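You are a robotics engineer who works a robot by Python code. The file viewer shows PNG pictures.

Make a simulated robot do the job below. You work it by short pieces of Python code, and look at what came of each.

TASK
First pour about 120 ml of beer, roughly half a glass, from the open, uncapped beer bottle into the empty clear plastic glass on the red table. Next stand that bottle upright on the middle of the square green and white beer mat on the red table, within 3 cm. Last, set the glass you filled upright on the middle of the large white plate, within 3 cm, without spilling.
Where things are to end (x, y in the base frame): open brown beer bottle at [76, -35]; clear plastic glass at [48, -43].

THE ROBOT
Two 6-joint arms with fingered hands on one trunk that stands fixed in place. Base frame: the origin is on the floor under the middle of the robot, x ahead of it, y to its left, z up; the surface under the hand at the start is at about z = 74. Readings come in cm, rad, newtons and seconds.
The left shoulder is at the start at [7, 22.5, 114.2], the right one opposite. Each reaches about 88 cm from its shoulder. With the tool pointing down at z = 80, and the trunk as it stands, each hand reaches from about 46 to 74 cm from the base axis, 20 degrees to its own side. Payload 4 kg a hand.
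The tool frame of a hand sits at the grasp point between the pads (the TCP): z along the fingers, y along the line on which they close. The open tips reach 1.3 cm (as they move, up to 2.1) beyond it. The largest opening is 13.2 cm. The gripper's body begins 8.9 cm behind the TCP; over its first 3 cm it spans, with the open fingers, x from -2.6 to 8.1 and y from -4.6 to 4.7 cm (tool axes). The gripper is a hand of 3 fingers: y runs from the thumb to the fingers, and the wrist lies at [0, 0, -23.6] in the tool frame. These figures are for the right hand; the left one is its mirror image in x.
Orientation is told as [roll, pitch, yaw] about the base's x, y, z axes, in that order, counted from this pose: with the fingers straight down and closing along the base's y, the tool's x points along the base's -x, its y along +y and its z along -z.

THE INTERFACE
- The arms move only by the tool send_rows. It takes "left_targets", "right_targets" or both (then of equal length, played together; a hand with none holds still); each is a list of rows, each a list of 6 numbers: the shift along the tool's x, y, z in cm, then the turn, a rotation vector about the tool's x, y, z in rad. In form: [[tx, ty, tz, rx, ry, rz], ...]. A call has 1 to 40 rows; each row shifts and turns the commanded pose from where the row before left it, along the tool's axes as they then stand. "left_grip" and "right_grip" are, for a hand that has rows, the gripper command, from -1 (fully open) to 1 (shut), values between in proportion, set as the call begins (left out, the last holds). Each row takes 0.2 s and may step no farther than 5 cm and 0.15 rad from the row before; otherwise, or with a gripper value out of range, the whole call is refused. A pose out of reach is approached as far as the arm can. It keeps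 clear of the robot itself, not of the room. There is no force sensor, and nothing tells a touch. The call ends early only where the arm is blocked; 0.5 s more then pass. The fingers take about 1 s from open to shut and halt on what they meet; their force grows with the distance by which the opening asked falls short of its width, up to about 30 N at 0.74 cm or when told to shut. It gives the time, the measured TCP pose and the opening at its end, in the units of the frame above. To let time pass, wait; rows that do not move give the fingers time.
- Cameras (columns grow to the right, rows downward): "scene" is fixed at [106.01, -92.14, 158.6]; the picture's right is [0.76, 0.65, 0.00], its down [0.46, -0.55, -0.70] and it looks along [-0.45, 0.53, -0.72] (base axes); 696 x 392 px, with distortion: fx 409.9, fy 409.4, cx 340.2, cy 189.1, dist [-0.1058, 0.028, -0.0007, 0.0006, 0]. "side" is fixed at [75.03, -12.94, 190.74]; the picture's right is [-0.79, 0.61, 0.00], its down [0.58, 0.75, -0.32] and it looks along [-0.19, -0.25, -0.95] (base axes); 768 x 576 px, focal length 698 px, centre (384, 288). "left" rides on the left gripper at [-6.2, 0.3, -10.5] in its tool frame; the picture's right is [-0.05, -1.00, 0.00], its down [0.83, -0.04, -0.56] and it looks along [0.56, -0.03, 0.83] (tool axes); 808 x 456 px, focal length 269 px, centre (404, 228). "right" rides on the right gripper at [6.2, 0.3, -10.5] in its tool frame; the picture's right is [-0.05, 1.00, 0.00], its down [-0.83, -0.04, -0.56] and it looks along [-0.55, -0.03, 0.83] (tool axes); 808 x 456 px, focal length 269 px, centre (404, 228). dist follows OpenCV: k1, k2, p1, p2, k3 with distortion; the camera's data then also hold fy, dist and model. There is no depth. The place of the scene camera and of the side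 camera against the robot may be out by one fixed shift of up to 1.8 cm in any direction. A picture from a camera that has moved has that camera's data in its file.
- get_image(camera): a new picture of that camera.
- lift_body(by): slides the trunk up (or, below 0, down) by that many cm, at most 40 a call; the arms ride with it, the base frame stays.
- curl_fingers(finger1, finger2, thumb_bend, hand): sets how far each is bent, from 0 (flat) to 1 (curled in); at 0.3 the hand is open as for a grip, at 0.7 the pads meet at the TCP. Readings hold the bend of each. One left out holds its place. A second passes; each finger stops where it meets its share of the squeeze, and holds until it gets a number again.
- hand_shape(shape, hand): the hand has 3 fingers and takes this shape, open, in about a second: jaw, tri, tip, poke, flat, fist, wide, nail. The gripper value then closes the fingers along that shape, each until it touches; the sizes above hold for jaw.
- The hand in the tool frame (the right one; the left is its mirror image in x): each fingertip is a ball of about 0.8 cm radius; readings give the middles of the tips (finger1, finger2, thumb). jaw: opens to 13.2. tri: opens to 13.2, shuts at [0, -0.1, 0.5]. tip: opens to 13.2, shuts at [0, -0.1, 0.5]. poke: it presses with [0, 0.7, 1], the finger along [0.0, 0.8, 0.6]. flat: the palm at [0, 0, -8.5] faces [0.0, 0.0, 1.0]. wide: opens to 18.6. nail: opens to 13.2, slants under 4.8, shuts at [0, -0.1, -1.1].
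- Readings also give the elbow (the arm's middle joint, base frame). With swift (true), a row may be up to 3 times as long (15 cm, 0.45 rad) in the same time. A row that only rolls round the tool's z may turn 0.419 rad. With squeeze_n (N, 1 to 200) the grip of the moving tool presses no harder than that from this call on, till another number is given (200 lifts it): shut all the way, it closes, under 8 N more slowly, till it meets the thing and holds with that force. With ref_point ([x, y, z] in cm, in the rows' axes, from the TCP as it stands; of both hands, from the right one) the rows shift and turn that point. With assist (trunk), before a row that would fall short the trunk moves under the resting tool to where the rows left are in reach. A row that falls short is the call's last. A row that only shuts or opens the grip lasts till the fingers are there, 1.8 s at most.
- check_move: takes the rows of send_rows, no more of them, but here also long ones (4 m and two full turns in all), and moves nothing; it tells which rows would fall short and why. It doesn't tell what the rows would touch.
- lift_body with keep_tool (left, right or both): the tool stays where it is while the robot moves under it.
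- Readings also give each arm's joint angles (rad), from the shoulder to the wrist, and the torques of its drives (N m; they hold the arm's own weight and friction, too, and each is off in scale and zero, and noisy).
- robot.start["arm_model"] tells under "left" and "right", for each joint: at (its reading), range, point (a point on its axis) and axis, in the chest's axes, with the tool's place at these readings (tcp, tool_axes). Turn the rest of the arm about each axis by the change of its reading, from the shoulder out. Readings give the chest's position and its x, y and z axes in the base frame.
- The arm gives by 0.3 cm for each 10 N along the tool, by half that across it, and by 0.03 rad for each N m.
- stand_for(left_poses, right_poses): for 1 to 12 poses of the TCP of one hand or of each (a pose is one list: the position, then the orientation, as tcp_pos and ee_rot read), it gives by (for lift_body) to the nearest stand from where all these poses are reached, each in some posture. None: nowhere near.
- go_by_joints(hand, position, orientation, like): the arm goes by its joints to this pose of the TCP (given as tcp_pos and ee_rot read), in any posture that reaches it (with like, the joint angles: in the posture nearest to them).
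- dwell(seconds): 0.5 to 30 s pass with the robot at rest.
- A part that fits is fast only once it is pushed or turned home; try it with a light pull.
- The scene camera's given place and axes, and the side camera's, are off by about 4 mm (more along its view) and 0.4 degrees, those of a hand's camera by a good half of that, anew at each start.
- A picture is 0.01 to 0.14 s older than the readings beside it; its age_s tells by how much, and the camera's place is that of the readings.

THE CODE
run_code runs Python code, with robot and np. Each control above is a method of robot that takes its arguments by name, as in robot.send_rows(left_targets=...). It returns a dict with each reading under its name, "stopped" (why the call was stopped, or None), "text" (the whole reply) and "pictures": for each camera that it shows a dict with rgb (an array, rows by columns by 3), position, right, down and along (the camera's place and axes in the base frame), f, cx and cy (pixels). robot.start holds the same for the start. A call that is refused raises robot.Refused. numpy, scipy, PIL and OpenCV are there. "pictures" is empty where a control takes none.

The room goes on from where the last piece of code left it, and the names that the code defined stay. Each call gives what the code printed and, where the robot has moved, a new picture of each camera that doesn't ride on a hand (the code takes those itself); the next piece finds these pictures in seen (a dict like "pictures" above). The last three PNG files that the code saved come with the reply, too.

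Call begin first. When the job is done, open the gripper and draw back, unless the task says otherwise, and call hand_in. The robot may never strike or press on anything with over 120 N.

Request:
begin()

```text
The code runs in /workdir/runs/start0.
clock: 0.0
left_tcp_pos: [66.0, 22.48, 102.58]
left_ee_rot: [-0.001, 0.001, -0.001]
left_grip_width: 13.18
left_shape: jaw
left_bend: [0.3, 0.3, 0.3]
left_fingertips: [[-1.26, 7.42, 0.53], [1.28, 7.41, 0.5], [0.06, -7.51, 0.33]]
left_joint angles: [2.335, 0.0, 0.0, 1.077, 0.002, -1.239, 1.569]
left_joint torques: [15.88, 0.13, 0.97, -4.14, -0.22, -0.06, -0.01]
left_elbow: [32.12, 22.62, 134.18]
right_tcp_pos: [65.95, -22.47, 93.81]
right_ee_rot: [0.0, 0.0, 0.001]
right_grip_width: 13.19
right_shape: jaw
right_bend: [0.3, 0.3, 0.3]
right_fingertips: [[1.19, 7.44, 0.4], [-1.26, 7.4, 0.48], [-0.04, -7.56, 0.36]]
right_joint angles: [2.227, 0.0, 0.0, 1.161, 0.0, -1.049, -1.571]
right_joint torques: [17.14, -1.52, 3.64, -4.49, 0.0, -0.1, -0.07]
right_elbow: [34.67, -22.6, 131.54]
trunk travel left (down, up): [-67.5, 16.5]
chest position: [2.09, 0.14, 114.1]
chest axes: [[0.9998, 0.0, -0.0192], [0.0, 1.0, 0.0], [0.0192, 0.0, 0.9998]]
at 0 s; pictures: scene, side
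```

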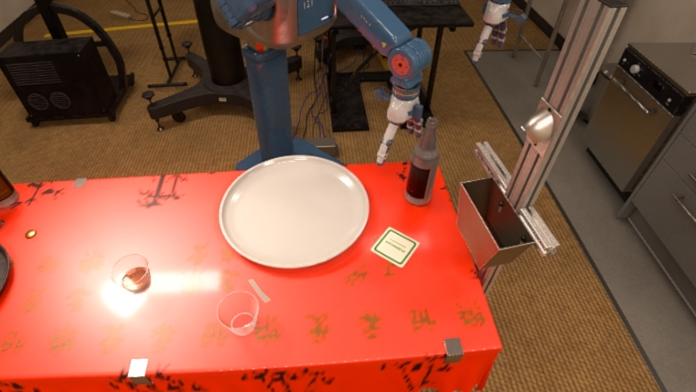

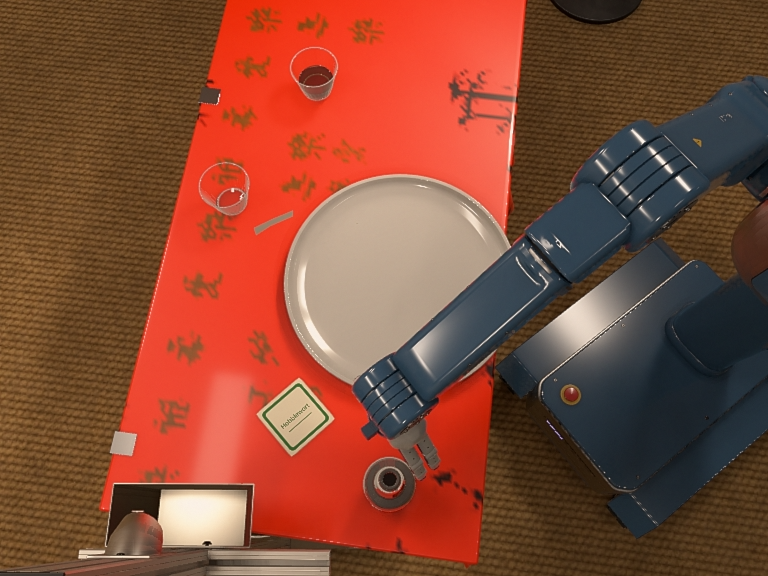

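```python
from PIL import Image
import cv2
print(robot.start.keys())
print(robot.start['arm_model'])
P={}
for c in ['scene','side','left','right']:
    r=robot.get_image(camera=c)
    p=r['pictures'][c]; P[c]=p
    print(c,{k:v for k,v in p.items() if k!='rgb'})
def save(rgb,name,s=1,crop=None):
    im=Image.fromarray(np.asarray(rgb).astype(np.uint8))
    if crop: im=im.crop(crop)
    im=im.resize((int(im.width*s),int(im.height*s)),Image.LANCZOS); im.save(name)
save(P['scene']['rgb'],'a.png',2.2)
save(P['right']['rgb'],'b.png',1.5)
save(P['left']['rgb'],'c.png',1.5)
```

```text
dict_keys(['stopped', 'text', 'clock', 'left_tcp_pos', 'left_ee_rot', 'left_grip_width', 'left_shape', 'left_bend', 'left_fingertips', 'left_joint angles', 'left_joint torques', 'left_elbow', 'right_tcp_pos', 'right_ee_rot', 'right_grip_width', 'right_shape', 'right_bend', 'right_fingertips', 'right_joint angles', 'right_joint torques', 'right_elbow', 'trunk travel left (down, up)', 'chest position', 'chest axes', 'pictures', 'arm_model'])
{'left': {'at': [2.33525, 0.00052, 0.0, 1.07669, 0.00157, -1.24006, 1.56853], 'range': [[-1.15192, 2.96706], [-0.40143, 2.56563], [0.0, 0.0], [0.03491, 2.51327], [-2.86234, 2.86234], [-2.00713, 2.00713], [-3.00197, 3.00197]], 'point': [[4.8, 15.5, 0.14], [4.8, 22.5, 0.14], [11.66, 22.5, 6.97], [29.77, 22.52, 20.78], [40.36, 22.52, 20.72], [61.03, 22.53, 14.48], [61.23, 22.52, 8.98]], 'axis': [[0.0, -1.0, 0.0], [-0.7059, 0.0, 0.7084], [0.0, 0.0, 0.0], [-0.0004, 1.0, -0.0004], [-0.9574, -0.0003, 0.2889], [0.0008, -1.0, 0.0018], [-0.0377, 0.0018, 0.9993]], 'slides': [False, False, False, False, False, False, False], 'tcp': [61.92, 22.48, -9.14], 'tool_axes': [[-0.9993, 0.0014, -0.0377], [0.0015, 1.0, -0.0018], [0.0377, -0.0018, -0.9993]]}, 'right': {'at': [2.22739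, 0.0, 0.0, 1.16064, 0.00017, -1.04947, -1.5708], 'range': [[-1.15192, 2.96706], [-0.40143, 2.56563], [0.0, 0.0], [0.03491, 2.51327], [-2.86234, 2.86234], [-2.00713, 2.00713], [-3.00197, 3.00197]], 'point': [[4.8, -15.5, 0.13], [4.8, -22.5, 0.13], [12.35, -22.5, 6.19], [31.85, -22.5, 17.97], [42.23, -22.5, 15.89], [61.33, -22.5, 5.83], [61.53, -22.5, 0.33]], 'axis': [[0.0, -1.0, 0.0], [0.6255, 0.0, -0.7802], [0.0, 0.0, 0.0], [0.0, 1.0, 0.0], [0.8848, 0.0, -0.466], [0.0, -1.0, -0.0001], [0.0365, 0.0001, -0.9993]], 'slides': [False, False, False, False, False, False, False], 'tcp': [62.19, -22.5, -17.79], 'tool_axes': [[-0.9993, 0.0, -0.0365], [0.0, 1.0, 0.0001], [0.0365, 0.0001, -0.9993]]}}
scene {'position': array([106.01, -92.14, 158.6 ]), 'right': array([0.7631, 0.6463, 0.    ]), 'down': array([ 0.4645, -0.5484, -0.6954]), 'along': array([-0.4494,  0.5306, -0.7187]), 'f': 409.9, 'cx': 340.2, 'cy': 189.1, 'fy': 409.4, 'dist': array([-0.1058,  0.028 , -0.0007,  0.0006,  0.    ]), 'model': 'radial', 'age_s': 0.047}
side {'position': array([ 75.03, -12.94, 190.74]), 'right': array([-0.7942,  0.6076,  0.    ]), 'down': array([ 0.5766,  0.7537, -0.3152]), 'along': array([-0.1915, -0.2504, -0.949 ]), 'f': 697.9, 'cx': 384.0, 'cy': 288.0, 'age_s': 0.022}
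left {'position': array([ 72.18,  22.79, 113.14]), 'right': array([ 5.130e-02, -9.987e-01,  8.000e-04]), 'down': array([-0.8315, -0.0422,  0.5539]), 'along': array([-0.5532, -0.0291, -0.8325]), 'f': 268.9, 'cx': 404.0, 'cy': 228.0, 'age_s': 0.039}
right {'position': array([ 59.6 , -22.21, 104.51]), 'right': array([ 0.0506,  0.9987, -0.001 ]), 'down': array([ 0.8324, -0.0416,  0.5527]), 'along': array([ 0.5519, -0.0288, -0.8334]), 'f': 268.9, 'cx': 404.0, 'cy': 228.0, 'age_s': 0.038}
at 0 s; pictures: a.png, b.png, c.png
```

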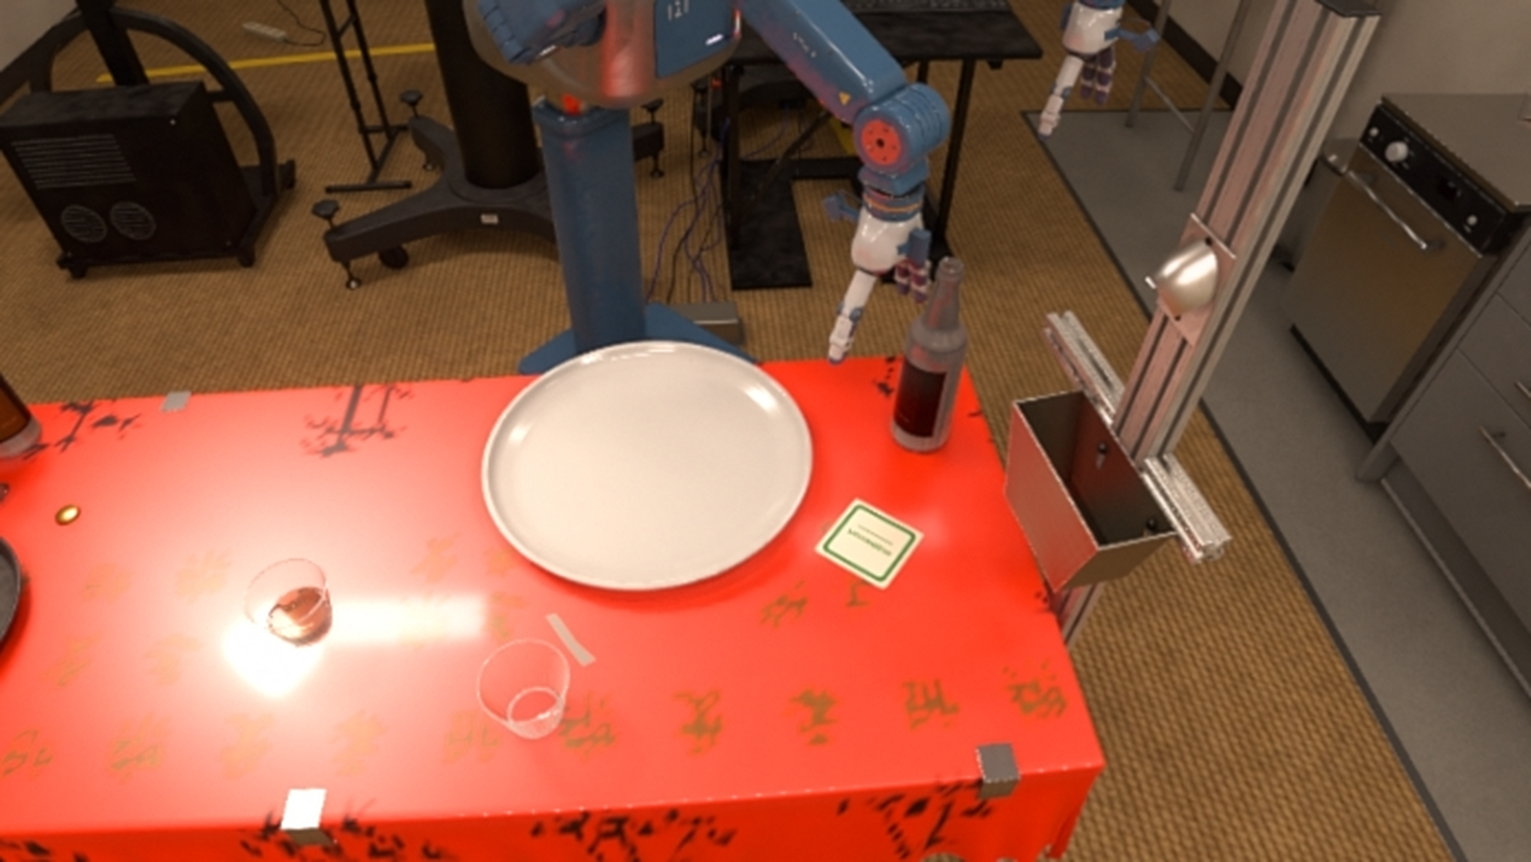

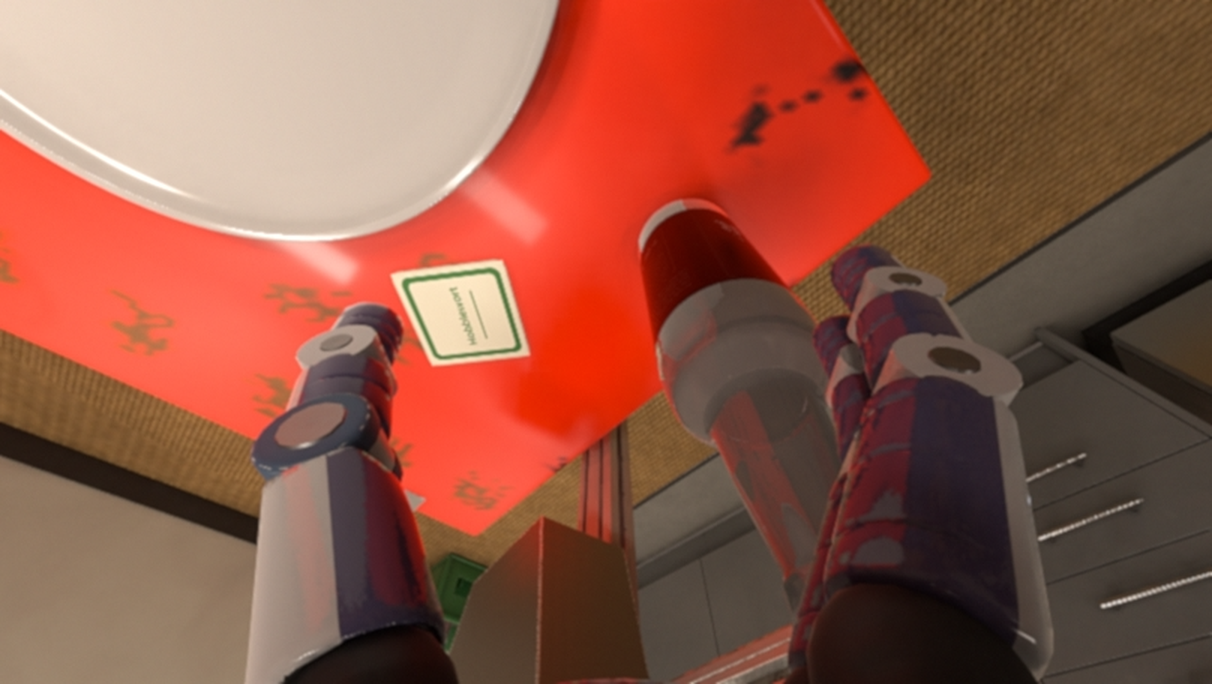

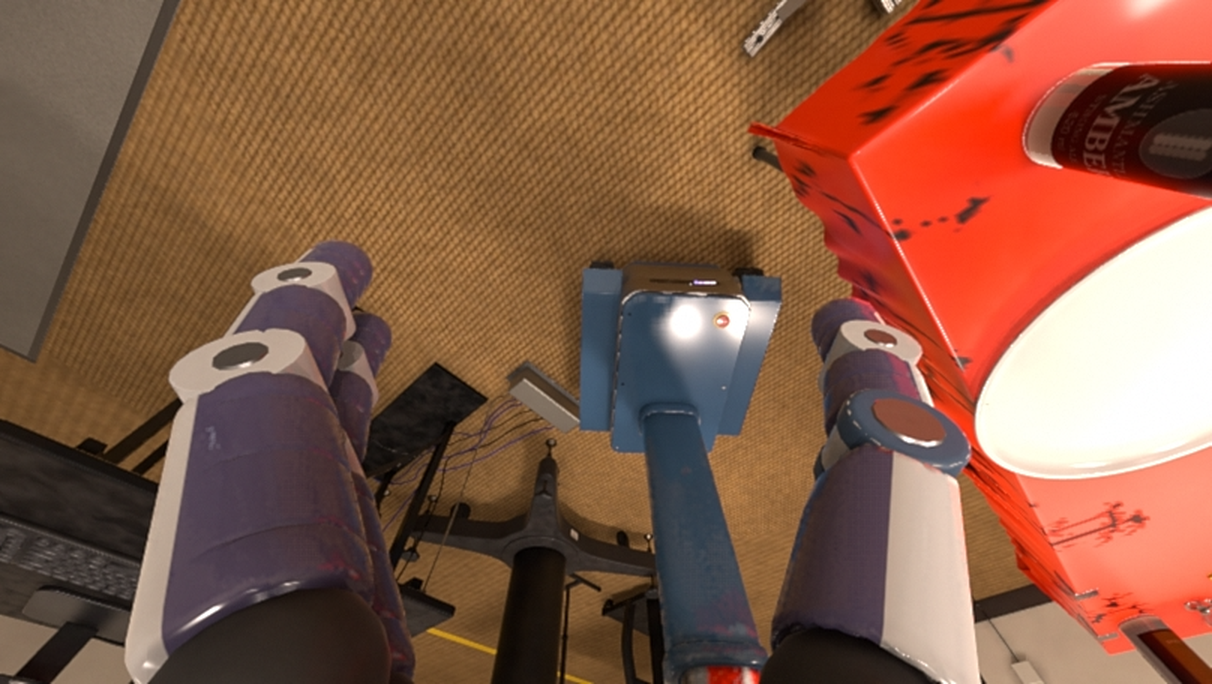

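```python
def ray(p,u,v):
    x=(u-p['cx'])/p['f']; y=(v-p['cy'])/p.get('fy',p['f'])
    if 'dist' in p:
        K=np.array([[p['f'],0,p['cx']],[0,p['fy'],p['cy']],[0,0,1]])
        x,y=cv2.undistortPoints(np.array([[[u,v]]],float),K,np.array(p['dist'],float))[0,0]
    d=x*np.array(p['right'])+y*np.array(p['down'])+np.array(p['along'])
    return np.array(p['position'],float),d/np.linalg.norm(d)
def onz(p,u,v,z):
    o,d=ray(p,u,v); return o+d*(z-o[2])/d[2]
def proj(p,X):
    X=np.atleast_2d(np.array(X,float))-np.array(p['position'])
    x=X@p['right'];y=X@p['down'];z=X@p['along']
    x=x/z;y=y/z
    if 'dist' in p:
        k1,k2,p1,p2,k3=p['dist']; r2=x*x+y*y; k=1+k1*r2+k2*r2**2+k3*r2**3
        x,y=x*k+2*p1*x*y+p2*(r2+2*x*x), y*k+p1*(r2+2*y*y)+2*p2*x*y
    return np.stack([p['cx']+p['f']*x,p['cy']+p.get('fy',p['f'])*y],-1)
def tri(obs):
    A=np.zeros((3,3));b=np.zeros(3);R=[]
    for p,u,v in obs:
        o,d=ray(p,u,v);M=np.eye(3)-np.outer(d,d);A+=M;b+=M@o;R.append((o,d))
    X=np.linalg.solve(A,b)
    return X,[round(float(np.linalg.norm(np.cross(X-o,d))),2) for o,d in R]
np.set_printoptions(precision=2,suppress=True)
S,D,R,L=P['scene'],P['side'],P['right'],P['left']
print('mat', tri([(S,870/2.2,543/2.2),(D,295,416),(R,462/1.5,314/1.5)]))
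print('mat', tri([(S,870/2.2,543/2.2),(D,295,416)]),tri([(S,870/2.2,543/2.2),(R,462/1.5,314/1.5)]),tri([(D,295,416),(R,462/1.5,314/1.5)]))
print('mouth', tri([(S,950/2.2,263/2.2),(D,388,481)]))
print('glass rim', tri([(S,524/2.2,680/2.2),(D,224,186)]))
print('glass bot', tri([(S,535/2.2,713/2.2),(D,232,201)]))
print('glass2 rim', tri([(S,288/2.2,591/2.2),(D,314,68)]))
print('plate', tri([(S,647/2.2,460/2.2),(D,400,287)]))
print('corner', tri([(S,1103/2.2,767/2.2),(D,101,510),(R,483/1.5,536/1.5)]))
print('corner2', tri([(D,477,563),(R,930/1.5,176/1.5),(L,853/1.5,156/1.5)]))
save(D['rgb'],'a.png',4,(240,360,480,560))
save(D['rgb'],'b.png',5,(170,30,370,250))
save(S['rgb'],'c.png',5,(350,90,500,280))
```

```text
mat (array([ 76.73, -35.54,  73.18]), [0.09, 0.47, 0.39])
mat (array([ 76.69, -35.25,  72.67]), [0.17, 0.17]) (array([ 76.7 , -35.83,  73.36]), [0.09, 0.09]) (array([ 76.66, -35.4 ,  73.53]), [0.42, 0.42])
mouth (array([ 71.41, -16.49,  99.8 ]), [0.44, 0.44])
glass rim (array([ 63.26, -74.66,  79.57]), [0.27, 0.27])
glass bot (array([ 63.15, -74.89,  72.74]), [0.18, 0.18])
glass2 rim (array([ 36.54, -84.77,  79.78]), [0.17, 0.17])
plate (array([ 48.26, -42.83,  72.81]), [0.66, 0.66])
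corner (array([110.46, -42.07,  72.88]), [0.92, 0.29, 0.88])
corner2 (array([67.14,  0.68, 73.97]), [0.37, 0.35, 0.24])
at 0 s; pictures: a.png, b.png, c.png
```

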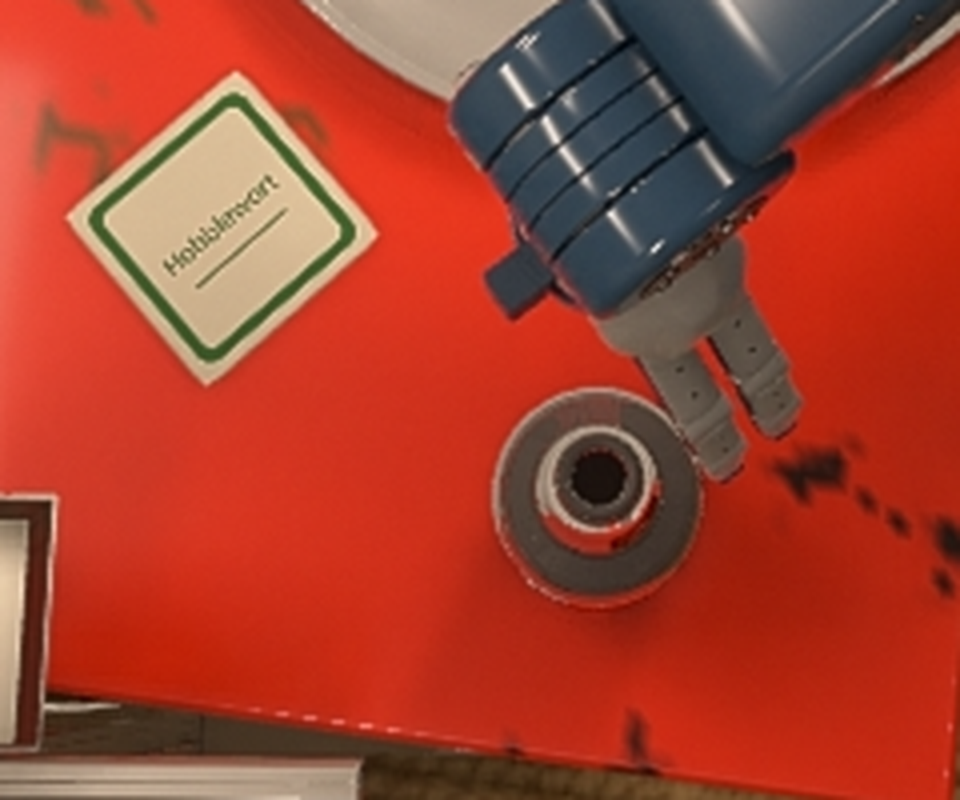

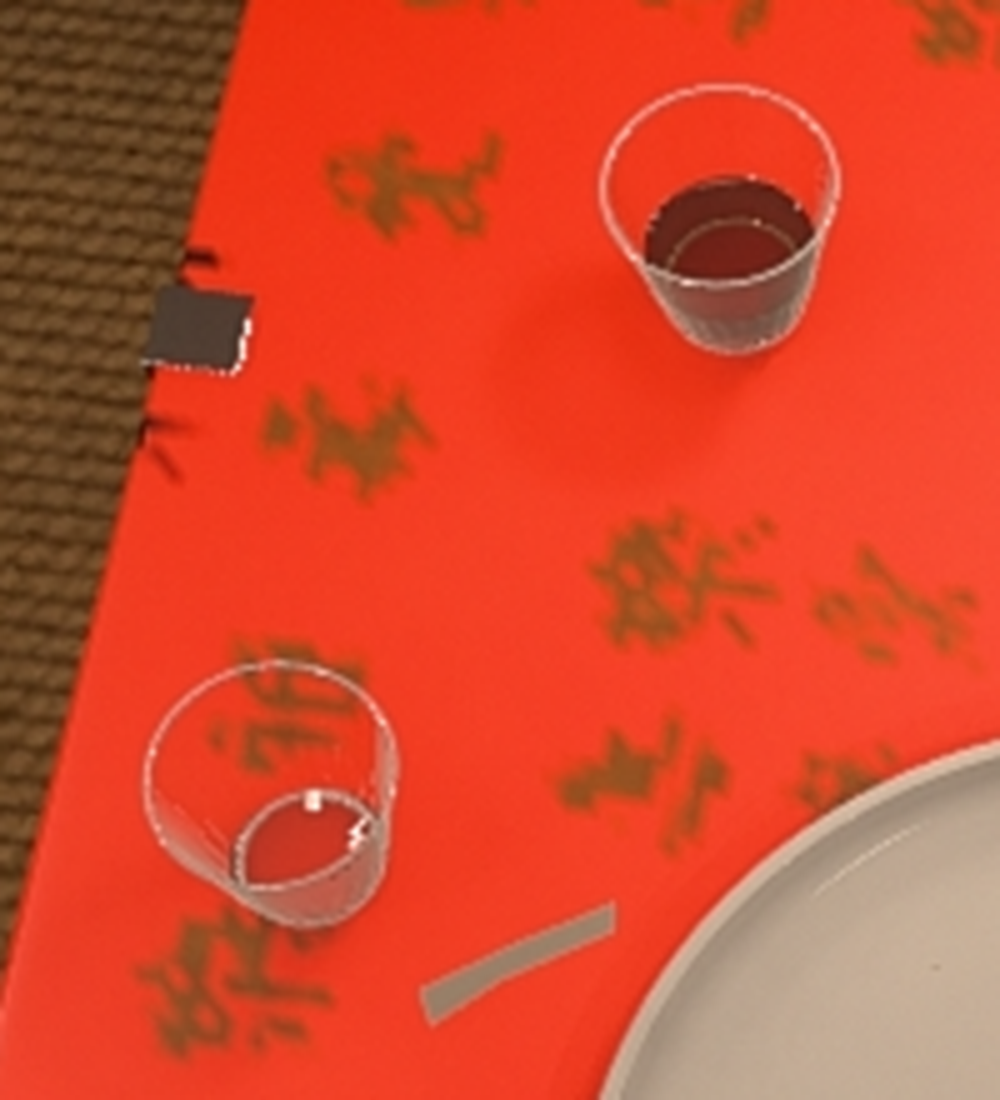

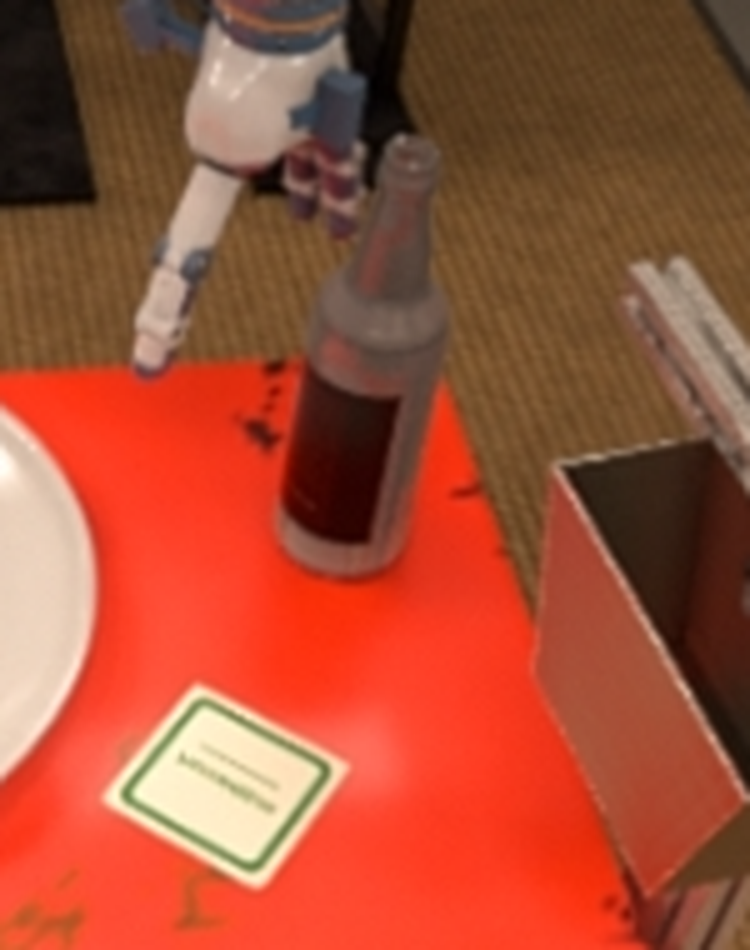

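```python
from scipy.spatial.transform import Rotation as Rot
R0=np.diag([-1.,1,-1])
def rpy2R(r): return Rot.from_euler('xyz',r).as_matrix()@R0
def R2rpy(M): return Rot.from_matrix(M@R0.T).as_euler('xyz')
def state():
    return robot.get_image(camera='right')
def pose(r,h='right'): return np.array(r[h+'_tcp_pos'],float),rpy2R(r[h+'_ee_rot'])
def tips(r,h='right'):
    p,M=pose(r,h); return p+np.array(r[h+'_fingertips'])@M.T
r=state(); print(r['text'])
def mark(p,pts,name,s,crop):
    im=Image.fromarray(p['rgb']).crop(crop); im=im.resize((im.width*s,im.height*s),Image.BICUBIC); a=np.array(im)
    for uv in proj(p,pts):
        cv2.drawMarker(a,(int((uv[0]-crop[0])*s),int((uv[1]-crop[1])*s)),(0,255,0),cv2.MARKER_CROSS,12,1)
    Image.fromarray(a).save(name)
T=np.vstack([tips(r),tips(r,'left')])
print(T,proj(S,T),proj(D,T))
mark(S,T,'a.png',6,(360,0,540,180))
mark(D,T,'b.png',6,(340,380,480,520))
save(L['rgb'],'c.png',6,(660,20,808,150))
```

```text
taken
Traceback (most recent call last):
  File "code3", line 17, in <module>
    T=np.vstack([tips(r),tips(r,'left')])
                 ~~~~^^^
  File "code3", line 10, in tips
    p,M=pose(r,h); return p+np.array(r[h+'_fingertips'])@M.T
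        ~~~~^^^^^
  File "code3", line 8, in pose
    def pose(r,h='right'): return np.array(r[h+'_tcp_pos'],float),rpy2R(r[h+'_ee_rot'])
                                           ~^^^^^^^^^^^^^^
KeyError: 'right_tcp_pos'
at 0 s; pictures: none, as the robot has not moved
```

```python
print(r.keys())
r=robot.start; last=r
T=np.vstack([tips(r),tips(r,'left')])
print(T,proj(S,T),proj(D,T))
mark(S,T,'a.png',6,(360,0,540,180))
mark(D,T,'b.png',6,(340,380,480,520))
save(L['rgb'],'c.png',6,(660,20,808,150))
```

```text
dict_keys(['stopped', 'text', 'taken', 'pictures'])
[[ 64.75 -15.03  93.41]
 [ 67.2  -15.07  93.33]
 [ 66.   -30.03  93.45]
 [ 67.27  29.9  102.04]
 [ 64.73  29.89 102.07]
 [ 65.93  14.97 102.26]] [[410.61 127.33]
 [418.45 131.43]
 [380.43 158.39]
 [500.22  41.31]
 [492.67  38.65]
 [474.67  56.41]] [[434.7  458.52]
 [420.37 469.62]
 [361.22 377.26]
 [683.84 807.4 ]
 [700.65 790.54]
 [598.39 675.23]]
at 0 s; pictures: a.png, b.png, c.png
```

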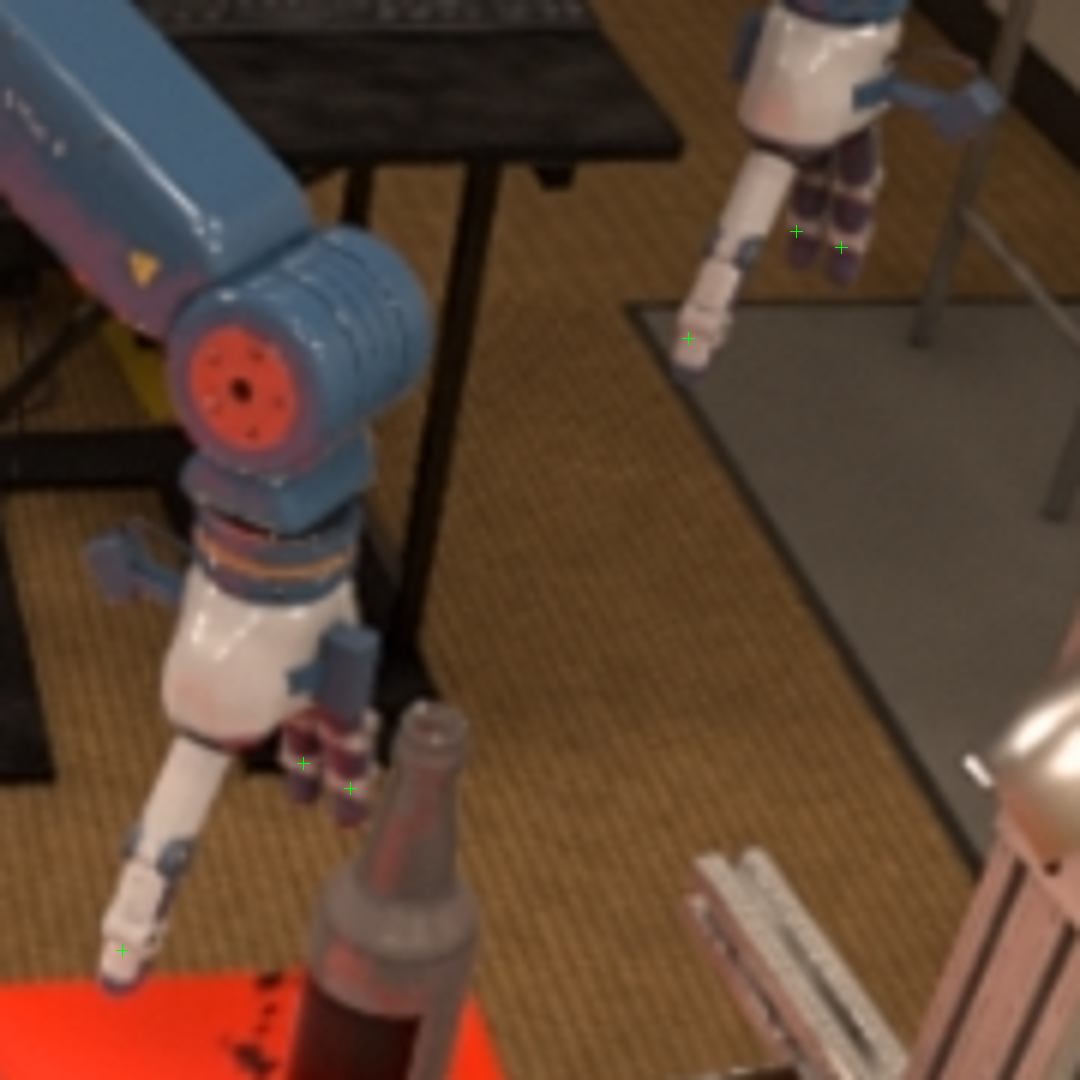

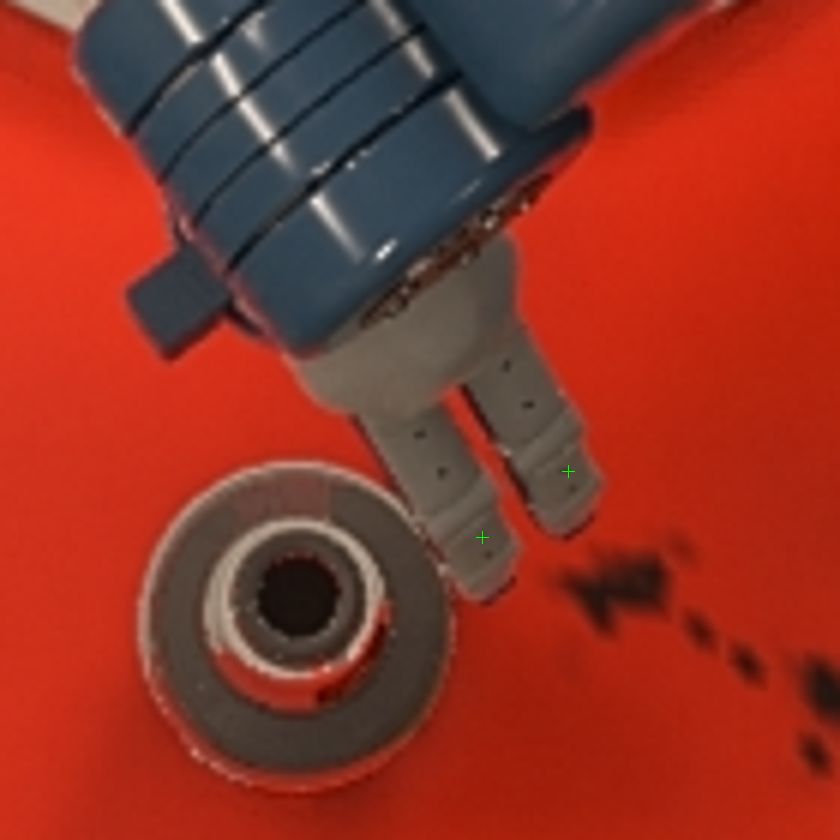

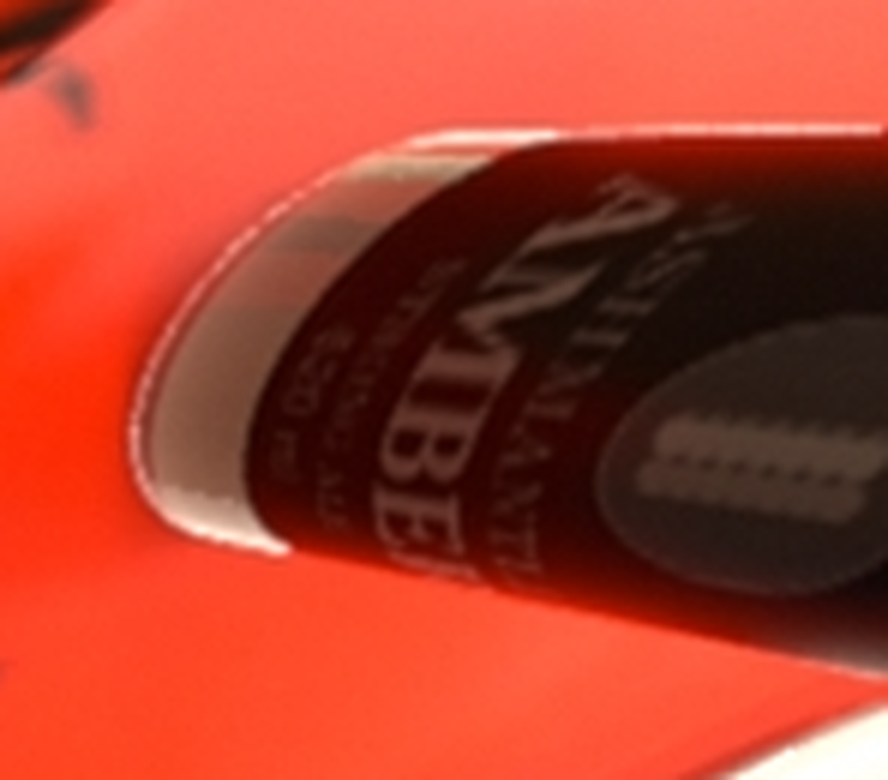

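```python
from scipy.optimize import least_squares
AM=robot.start['arm_model']
def fk(q,h='right',dz=0):
    m=AM[h]; Rm=np.eye(3); t=np.zeros(3); pts=[]
    for i in range(7):
        p=np.array(m['point'][i]); a=np.array(m['axis'][i]); pts.append(Rm@p+t)
        if np.linalg.norm(a)<.5: continue
        Ri=Rot.from_rotvec(a/np.linalg.norm(a)*(q[i]-m['at'][i])).as_matrix()
        t=Rm@(p-Ri@p)+t; Rm=Rm@Ri
    tcp=Rm@np.array(m['tcp'])+t; A=Rm@np.array(m['tool_axes']).T
    C=Rot.from_rotvec([0,0.0365,0]).as_matrix(); c=np.array([4.4,0,113.9+dz])
    return C@tcp+c, C@A, np.array(pts)@C.T+c
print(fk(r['right_joint angles']), fk(r['left_joint angles'],'left')[0])
def ik(p,M,q0,h='right',dz=0):
    rg=np.array(AM[h]['range']); idx=[0,1,3,4,5,6]
    def f(x):
        q=np.zeros(7);q[idx]=x; a,B,_=fk(q,h,dz)
        return np.r_[a-p,30*Rot.from_matrix(B@M.T).as_rotvec()]
    x0=np.clip(np.array(q0)[idx],rg[idx,0]+1e-3,rg[idx,1]-1e-3)
    s=least_squares(f,x0,bounds=(rg[idx,0],rg[idx,1])); q=np.zeros(7);q[idx]=s.x
    return q,np.linalg.norm(s.fun)
CMD={h:pose(r,h) for h in ['left','right']}
def mkrows(start,poses):
    p,M=start; rows=[]
    for q,N in poses:
        rows.append([float(v) for v in np.r_[M.T@(q-p),Rot.from_matrix(M.T@N).as_rotvec()]]); p,M=q,N
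    return rows
def interp(a,b,step=2.5,rstep=0.1,ease=True):
    (p,M),(q,N)=a,b; q=np.array(q,float); rv=Rot.from_matrix(M.T@N).as_rotvec()
    k=1.5 if ease else 1
    n=max(1,int(np.ceil(k*max(np.linalg.norm(q-p)/step,np.linalg.norm(rv)/rstep))))
    out=[]
    for i in range(1,n+1):
        s=i/n
        if ease: s=3*s*s-2*s**3
        out.append((p+(q-p)*s,M@Rot.from_rotvec(rv*s).as_matrix()))
    return out
def show(r,h='right'):
    print('t',r['clock'],'stop',r['stopped'],'pos',r[h+'_tcp_pos'],'rot',r[h+'_ee_rot'],'w',r[h+'_grip_width'],'\n q',r[h+'_joint angles'],'tau',r[h+'_joint torques'],'elbow',r[h+'_elbow'],'chest',r['chest position'])
def play(poses,h='right',quiet=False,**kw):
    global last
    for i in range(0,len(poses),40):
        ch=poses[i:i+40]
        last=robot.send_rows(**{h+'_targets':mkrows(CMD[h],ch)},**kw)
        CMD[h]=ch[-1]
        p,M=pose(last,h); e=np.linalg.norm(p-CMD[h][0]); er=np.linalg.norm(Rot.from_matrix(M.T@CMD[h][1]).as_rotvec())
        if last['stopped'] or e>1.5 or er>.08:
            print('PROBLEM',last['text']); raise RuntimeError('off path')
    if not quiet: show(last,h); print(' err',p-CMD[h][0],round(er,3))
    return last
def move(p,M=None,h='right',step=3,rstep=0.12,**kw):
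    if M is None: M=CMD[h][1]
    return play(interp(CMD[h],(np.array(p,float),M),step,rstep),h,**kw)
def side(az,dn,roll=0):
    az,dn,roll=np.radians([az,dn,roll])
    z=np.array([np.cos(az)*np.cos(dn),np.sin(az)*np.cos(dn),-np.sin(dn)])
    y=np.array([np.sin(az),-np.cos(az),0]); x=np.cross(y,z)
    return np.stack([x,y,z],1)@Rot.from_rotvec([0,0,roll]).as_matrix()
def pic(c='right'): return robot.get_image(camera=c)['pictures'][c]
q=r['right_joint angles']
for nm,p,M in [('up',[55,-30,100],R0),('roll',[55,-35,100],side(0,90,90)),('roll',[55,-35,100],side(0,90,0)),('look',[55,-35,100],side(0,45,0)),('pre',[58,-18,88],side(5,0,0)),('grasp',[73,-16.5,85.5],side(5,0,0)),('pour0',[70,-62,95],side(-30,0,0)),('pour',[70,-62,86],side(-30,0,85)),('glass',[63,-75,78.5],side(-43,35,0))]:
    q,e=ik(np.array(p,float),M,q); print(nm,q,round(e,2),fk(q)[2][[3,5]].ravel())
for uv in [(1013,403),(1084,391),(1174,533),(1098,546)]:
    print(onz(S,uv[0]/2.2,uv[1]/2.2,90))
print(tri([(S,1013/2.2,403/2.2),(D,253,484)]),tri([(S,1098/2.2,546/2.2),(D,112,484)]))
```

```text
(array([ 65.89, -22.5 ,  93.82]), array([[-1., -0., -0.],
       [-0.,  1., -0.],
       [ 0., -0., -1.]]), array([[  9.2 , -15.5 , 113.85],
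       [  9.2 , -22.5 , 113.85],
       [ 16.97, -22.5 , 119.63],
       [ 36.89, -22.5 , 130.68],
       [ 47.19, -22.5 , 128.22],
       [ 65.9 , -22.5 , 117.46],
       [ 65.9 , -22.5 , 111.95]])) [ 65.96  22.45 102.48]
up [ 2.64  0.24  0.    1.67 -0.25 -0.96 -1.54] 0.0 [ 27.4  -30.03 139.59  55.   -30.   123.64]
roll [ 2.68  0.39  0.    1.71 -0.47 -0.94 -3.  ] 2.3 [ 25.55 -34.62 139.07  53.25 -34.07 123.29]
roll [ 2.7   0.26  0.    2.28 -1.85 -0.3  -3.  ] 17.7 [ 25.62 -30.73 140.55  41.29 -26.06 113.18]
look [ 2.9   0.79  0.    2.31 -2.35 -0.56 -3.  ] 3.07 [ 17.94 -45.33 135.12  39.02 -31.7  115.46]
pre [ 2.92  1.33  0.    2.51 -2.86 -0.7  -3.  ] 21.02 [ 13.94 -53.84 120.59  33.07 -30.61 110.05]
grasp [ 2.88  1.31  0.    2.29 -2.86 -0.43 -3.  ] 28.58 [ 14.36 -53.68 121.01  37.92 -35.67 109.31]
pour0 [ 2.84  1.35  0.    1.7  -2.86 -0.56 -3.  ] 13.56 [ 14.24 -54.01 119.46  44.39 -52.95 109.14]
pour [ 2.97  1.86  0.    1.51 -2.86 -0.23 -2.12] 14.9 [ 10.39 -53.43 104.25  41.07 -58.05  96.89]
glass [ 1.72  0.8   0.    0.92 -2.86 -0.21 -1.95] 1.32 [ 31.89 -45.64 113.86  49.94 -61.16  92.66]
[ 83.71 -21.49  90.  ]
[ 88.89 -14.64  90.  ]
[104.45 -27.04  90.  ]
[ 99.32 -33.24  90.  ]
(array([ 85.75, -27.05,  95.51]), [0.27, 0.27]) (array([100.24, -38.2 ,  95.98]), [0.37, 0.37])
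at 0 s; pictures: none, as the robot has not moved
```

```python
q=r['right_joint angles']
for nm,p,M in [('up',[57,-30,100],R0),('roll',[55,-33,100],side(0,80,270)),('roll',[55,-33,100],side(0,70,0)),('look',[55,-25,100],side(20,20,0)),('pre',[58,-18,88],side(5,0,0)),('grasp',[73,-16.5,85.5],side(5,0,0)),('pour0',[70,-62,95],side(-30,0,0)),('pour',[70,-62,86],side(-30,0,85)),('pour0',[70,-62,95],side(-30,0,0)),('mat',[77,-36,86],side(-20,0,0)),('glass',[63,-75,78.5],side(-43,35,0)),('plate',[48,-43,79.5],side(-30,35,0))]:
    q,e=ik(np.array(p,float),M,q); print(nm,q,round(e,2),fk(q)[2][[3,5]].ravel())
move([58,-28,99])
```

```text
up [ 2.58  0.22  0.    1.58 -0.22 -0.99 -1.57] 0.0 [ 28.88 -29.4  138.65  57.   -30.   123.64]
roll [ 2.75  0.39  0.    1.82 -0.48 -0.76  0.14] 0.0 [ 23.81 -34.89 139.99  50.9  -33.   123.28]
roll [ 2.84  0.49  0.    1.98 -0.76 -0.57  1.93] 0.0 [ 20.87 -37.72 139.97  46.92 -33.   122.21]
look [ 2.93  1.57  0.    2.44  0.26  0.56 -0.3 ] 0.22 [ 12.13 -54.76 113.18  34.26 -32.4  108.07]
pre [ 2.79  2.57  0.    2.26  0.14  0.31 -1.16] 9.17 [  2.29 -40.07  87.52  32.29 -30.3   92.11]
grasp [ 2.97  2.57  0.    2.04  0.66  0.27 -1.64] 17.81 [  6.99 -40.07  86.72  37.99 -33.75  90.61]
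pour0 [ 2.97  1.91  0.    1.69 -0.54  0.57  0.24] 7.76 [ 10.12 -52.95 102.83  41.46 -52.14  97.03]
pour [ 2.97  2.14  0.    1.6  -0.82  0.48  1.79] 9.46 [  8.84 -49.7   96.25  39.85 -51.48  89.07]
pour0 [ 2.97  1.91  0.    1.69 -0.54  0.57  0.24] 7.76 [ 10.12 -52.95 102.83  41.46 -52.14  97.03]
mat [ 2.97  2.57  0.    1.91 -0.71  0.38 -0.31] 16.53 [  6.99 -40.07  86.72  38.58 -35.79  87.31]
glass [ 2.97  1.93  0.    1.39  0.38  0.54 -0.45] 8.64 [  9.99 -52.71 102.16  39.55 -60.75  93.34]
plate [ 2.69  2.25  0.    2.28 -0.11  1.17 -0.33] 0.0 [  2.81 -47.69  94.51  31.23 -33.32  93.06]
t 2.4 stop None pos [57.92, -27.87, 99.21] rot [0.0, 0.002, 0.003] w 13.19 
 q [2.543, 0.152, 0.0, 1.553, -0.15, -0.974, -1.576] tau [14.27, -2.88, 3.1, -4.32, -0.17, -0.17, -0.04] elbow [27.34, -27.37, 138.86] chest [2.18, 0.09, 114.12]
 err [-0.08  0.13  0.21] 0.003
at 2 s; pictures: scene, side
```

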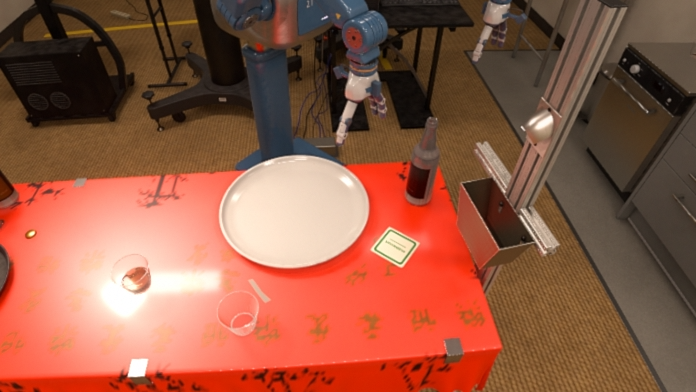

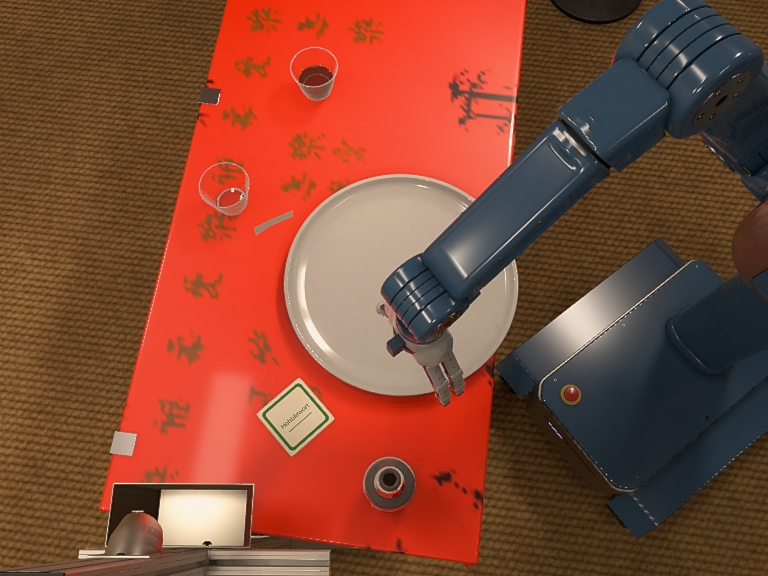

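```python
def sim(way,start=None,q=None,verbose=True,dz=0):
    cur=start or CMD['right']; q=np.array(q if q is not None else last['right_joint angles'])
    for nm,p,M in way:
        mx=0;me=0
        for a in interp(cur,(np.array(p,float),M),2,0.08,False):
            q2,e=ik(a[0],a[1],q,dz=dz); mx=max(mx,np.abs(q2-q).max()); me=max(me,e); q=q2
        cur=(np.array(p,float),M)
        if verbose: print(nm,q,'maxstep',round(mx,2),'err',round(me,2),fk(q,dz=dz)[2][[3,5]].ravel())
    return q
way=[('a',[56,-22.5,99],side(0,90,270)),('b',[56,-22.5,99],side(0,90,0)),('c',[57,-22.5,96],side(0,45,0)),('d',[58,-22.5,94],side(0,10,0)),('pre',[61,-18,86],side(7,0,0)),('grasp',[73,-16.3,85.5],side(7,0,0)),('lift',[73,-16.3,93],side(7,0,0)),('pour0',[70,-62,93],side(-30,0,0)),('pour',[70,-62,86],side(-30,0,100)),('pour0',[70,-62,93],side(-30,0,0)),('mat',[77,-36,86],side(-20,0,0)),('back',[66,-32,86],side(-20,0,0)),('up',[58,-45,95],side(-30,20,0)),('glass',[63,-75,78.5],side(-43,30,0)),('plate',[48,-43,79.5],side(-30,30,0))]
sim(way);
```

```text
a [ 2.6   0.    0.    1.66  0.   -0.92  0.  ] maxstep 0.08 err 0.0 [ 28.97 -22.5  139.53  56.   -22.5  122.64]
b [ 2.6   0.    0.    1.66  0.   -0.92  1.57] maxstep 0.08 err 0.0 [ 28.96 -22.5  139.53  56.   -22.5  122.64]
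c [2.7  0.   0.   2.32 0.   0.43 1.57] maxstep 0.15 err 0.0 [ 26.32 -22.5  141.37  40.29 -22.5  112.71]
d [2.2  0.   0.   2.36 0.   1.57 1.57] maxstep 0.15 err 0.0 [ 37.37 -22.5  129.88  34.72 -22.5   98.1 ]
pre [ 1.8  -0.07  0.    1.99 -0.05  1.78  1.58] maxstep 0.09 err 0.0 [ 41.29 -20.12 117.65  37.54 -20.88  86.  ]
grasp [ 1.76 -0.09  0.    1.57 -0.03  1.41  1.59] maxstep 0.07 err 0.0 [ 41.37 -19.45 116.31  49.54 -19.18  85.5 ]
lift [ 1.98 -0.11  0.    1.75 -0.02  1.36  1.62] maxstep 0.06 err 0.0 [ 39.95 -18.86 123.4   49.54 -19.18  93.  ]
pour0 [ 1.94  0.74  0.    1.38 -0.2   1.08  1.43] maxstep 0.05 err 0.0 [ 32.65 -44.17 119.37  49.53 -50.18  93.  ]
pour [ 1.9   0.68  0.    1.42 -0.05  1.08  3.  ] maxstep 0.09 err 6.33 [ 33.95 -42.87 118.6   49.07 -47.77  90.96]
pour0 [ 1.94  0.74  0.    1.38 -0.2   1.08  1.43] maxstep 0.09 err 4.61 [ 32.65 -44.17 119.37  49.53 -50.18  93.  ]
mat [1.71 0.13 0.   1.35 0.23 1.24 1.48] maxstep 0.05 err 0.0 [ 41.32 -26.65 114.87  54.79 -27.92  86.  ]
back [1.8  0.05 0.   1.8  0.3  1.59 1.57] maxstep 0.09 err 0.0 [ 41.32 -24.14 117.78  43.79 -23.92  86.  ]
up [2.49 0.86 0.   2.23 0.14 1.21 0.89] maxstep 0.17 err 0.0 [ 24.69 -46.86 128.58  38.76 -33.9  103.08]
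glass [ 1.69  0.82  0.    0.96 -0.05  0.36  1.52] maxstep 0.13 err 0.0 [ 31.51 -45.98 113.05  48.03 -61.04  90.32]
plate [ 2.02  0.81  0.    2.27 -0.05  1.39  1.2 ] maxstep 0.13 err 0.0 [ 30.69 -45.85 120.39  30.27 -32.77  91.32]
at 2 s; pictures: none, as the robot has not moved
```

```python
move([56,-22.5,99],side(0,90,270),rstep=0.14,quiet=True)
move([56,-22.5,99],side(0,90,0),rstep=0.14)
move([57,-22.5,96],side(0,45,0))
R1=pic(); save(R1['rgb'],'a.png',1.5)
move([58,-22.5,94],side(0,10,0))
R2=pic(); save(R2['rgb'],'b.png',1.5)
```

```text
t 9.7 stop None pos [55.94, -22.57, 99.17] rot [0.003, -0.003, 3.136] w 13.19 
 q [2.601, 0.0, 0.0, 1.662, 0.0, -0.92, 1.578] tau [12.83, -1.15, 3.81, -4.13, 0.0, -0.15, -0.16] elbow [26.31, -22.47, 140.3] chest [2.19, 0.11, 114.12]
 err [-0.06 -0.07  0.17] 0.007
t 12.1 stop None pos [56.91, -22.57, 96.15] rot [0.002, 0.79, -3.139] w 13.19 
 q [2.698, 0.002, 0.0, 2.327, 0.005, 0.436, 1.564] tau [10.6, -1.88, 3.32, -2.52, 0.01, 0.42, -0.06] elbow [23.4, -22.49, 142.05] chest [2.21, 0.12, 114.12]
 err [-0.09 -0.07  0.15] 0.005
t 14.3 stop None pos [57.92, -22.51, 94.31] rot [0.012, 1.399, -3.128] w 13.19 
 q [2.201, 0.0, 0.0, 2.361, 0.0, 1.578, 1.569] tau [12.22, -1.36, 3.64, 0.74, -0.01, 0.64, -0.06] elbow [34.85, -22.4, 130.73] chest [2.2, 0.1, 114.12]
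 err [-0.08 -0.01  0.31] 0.004
at 14 s; pictures: scene, side, a.png, b.png
```

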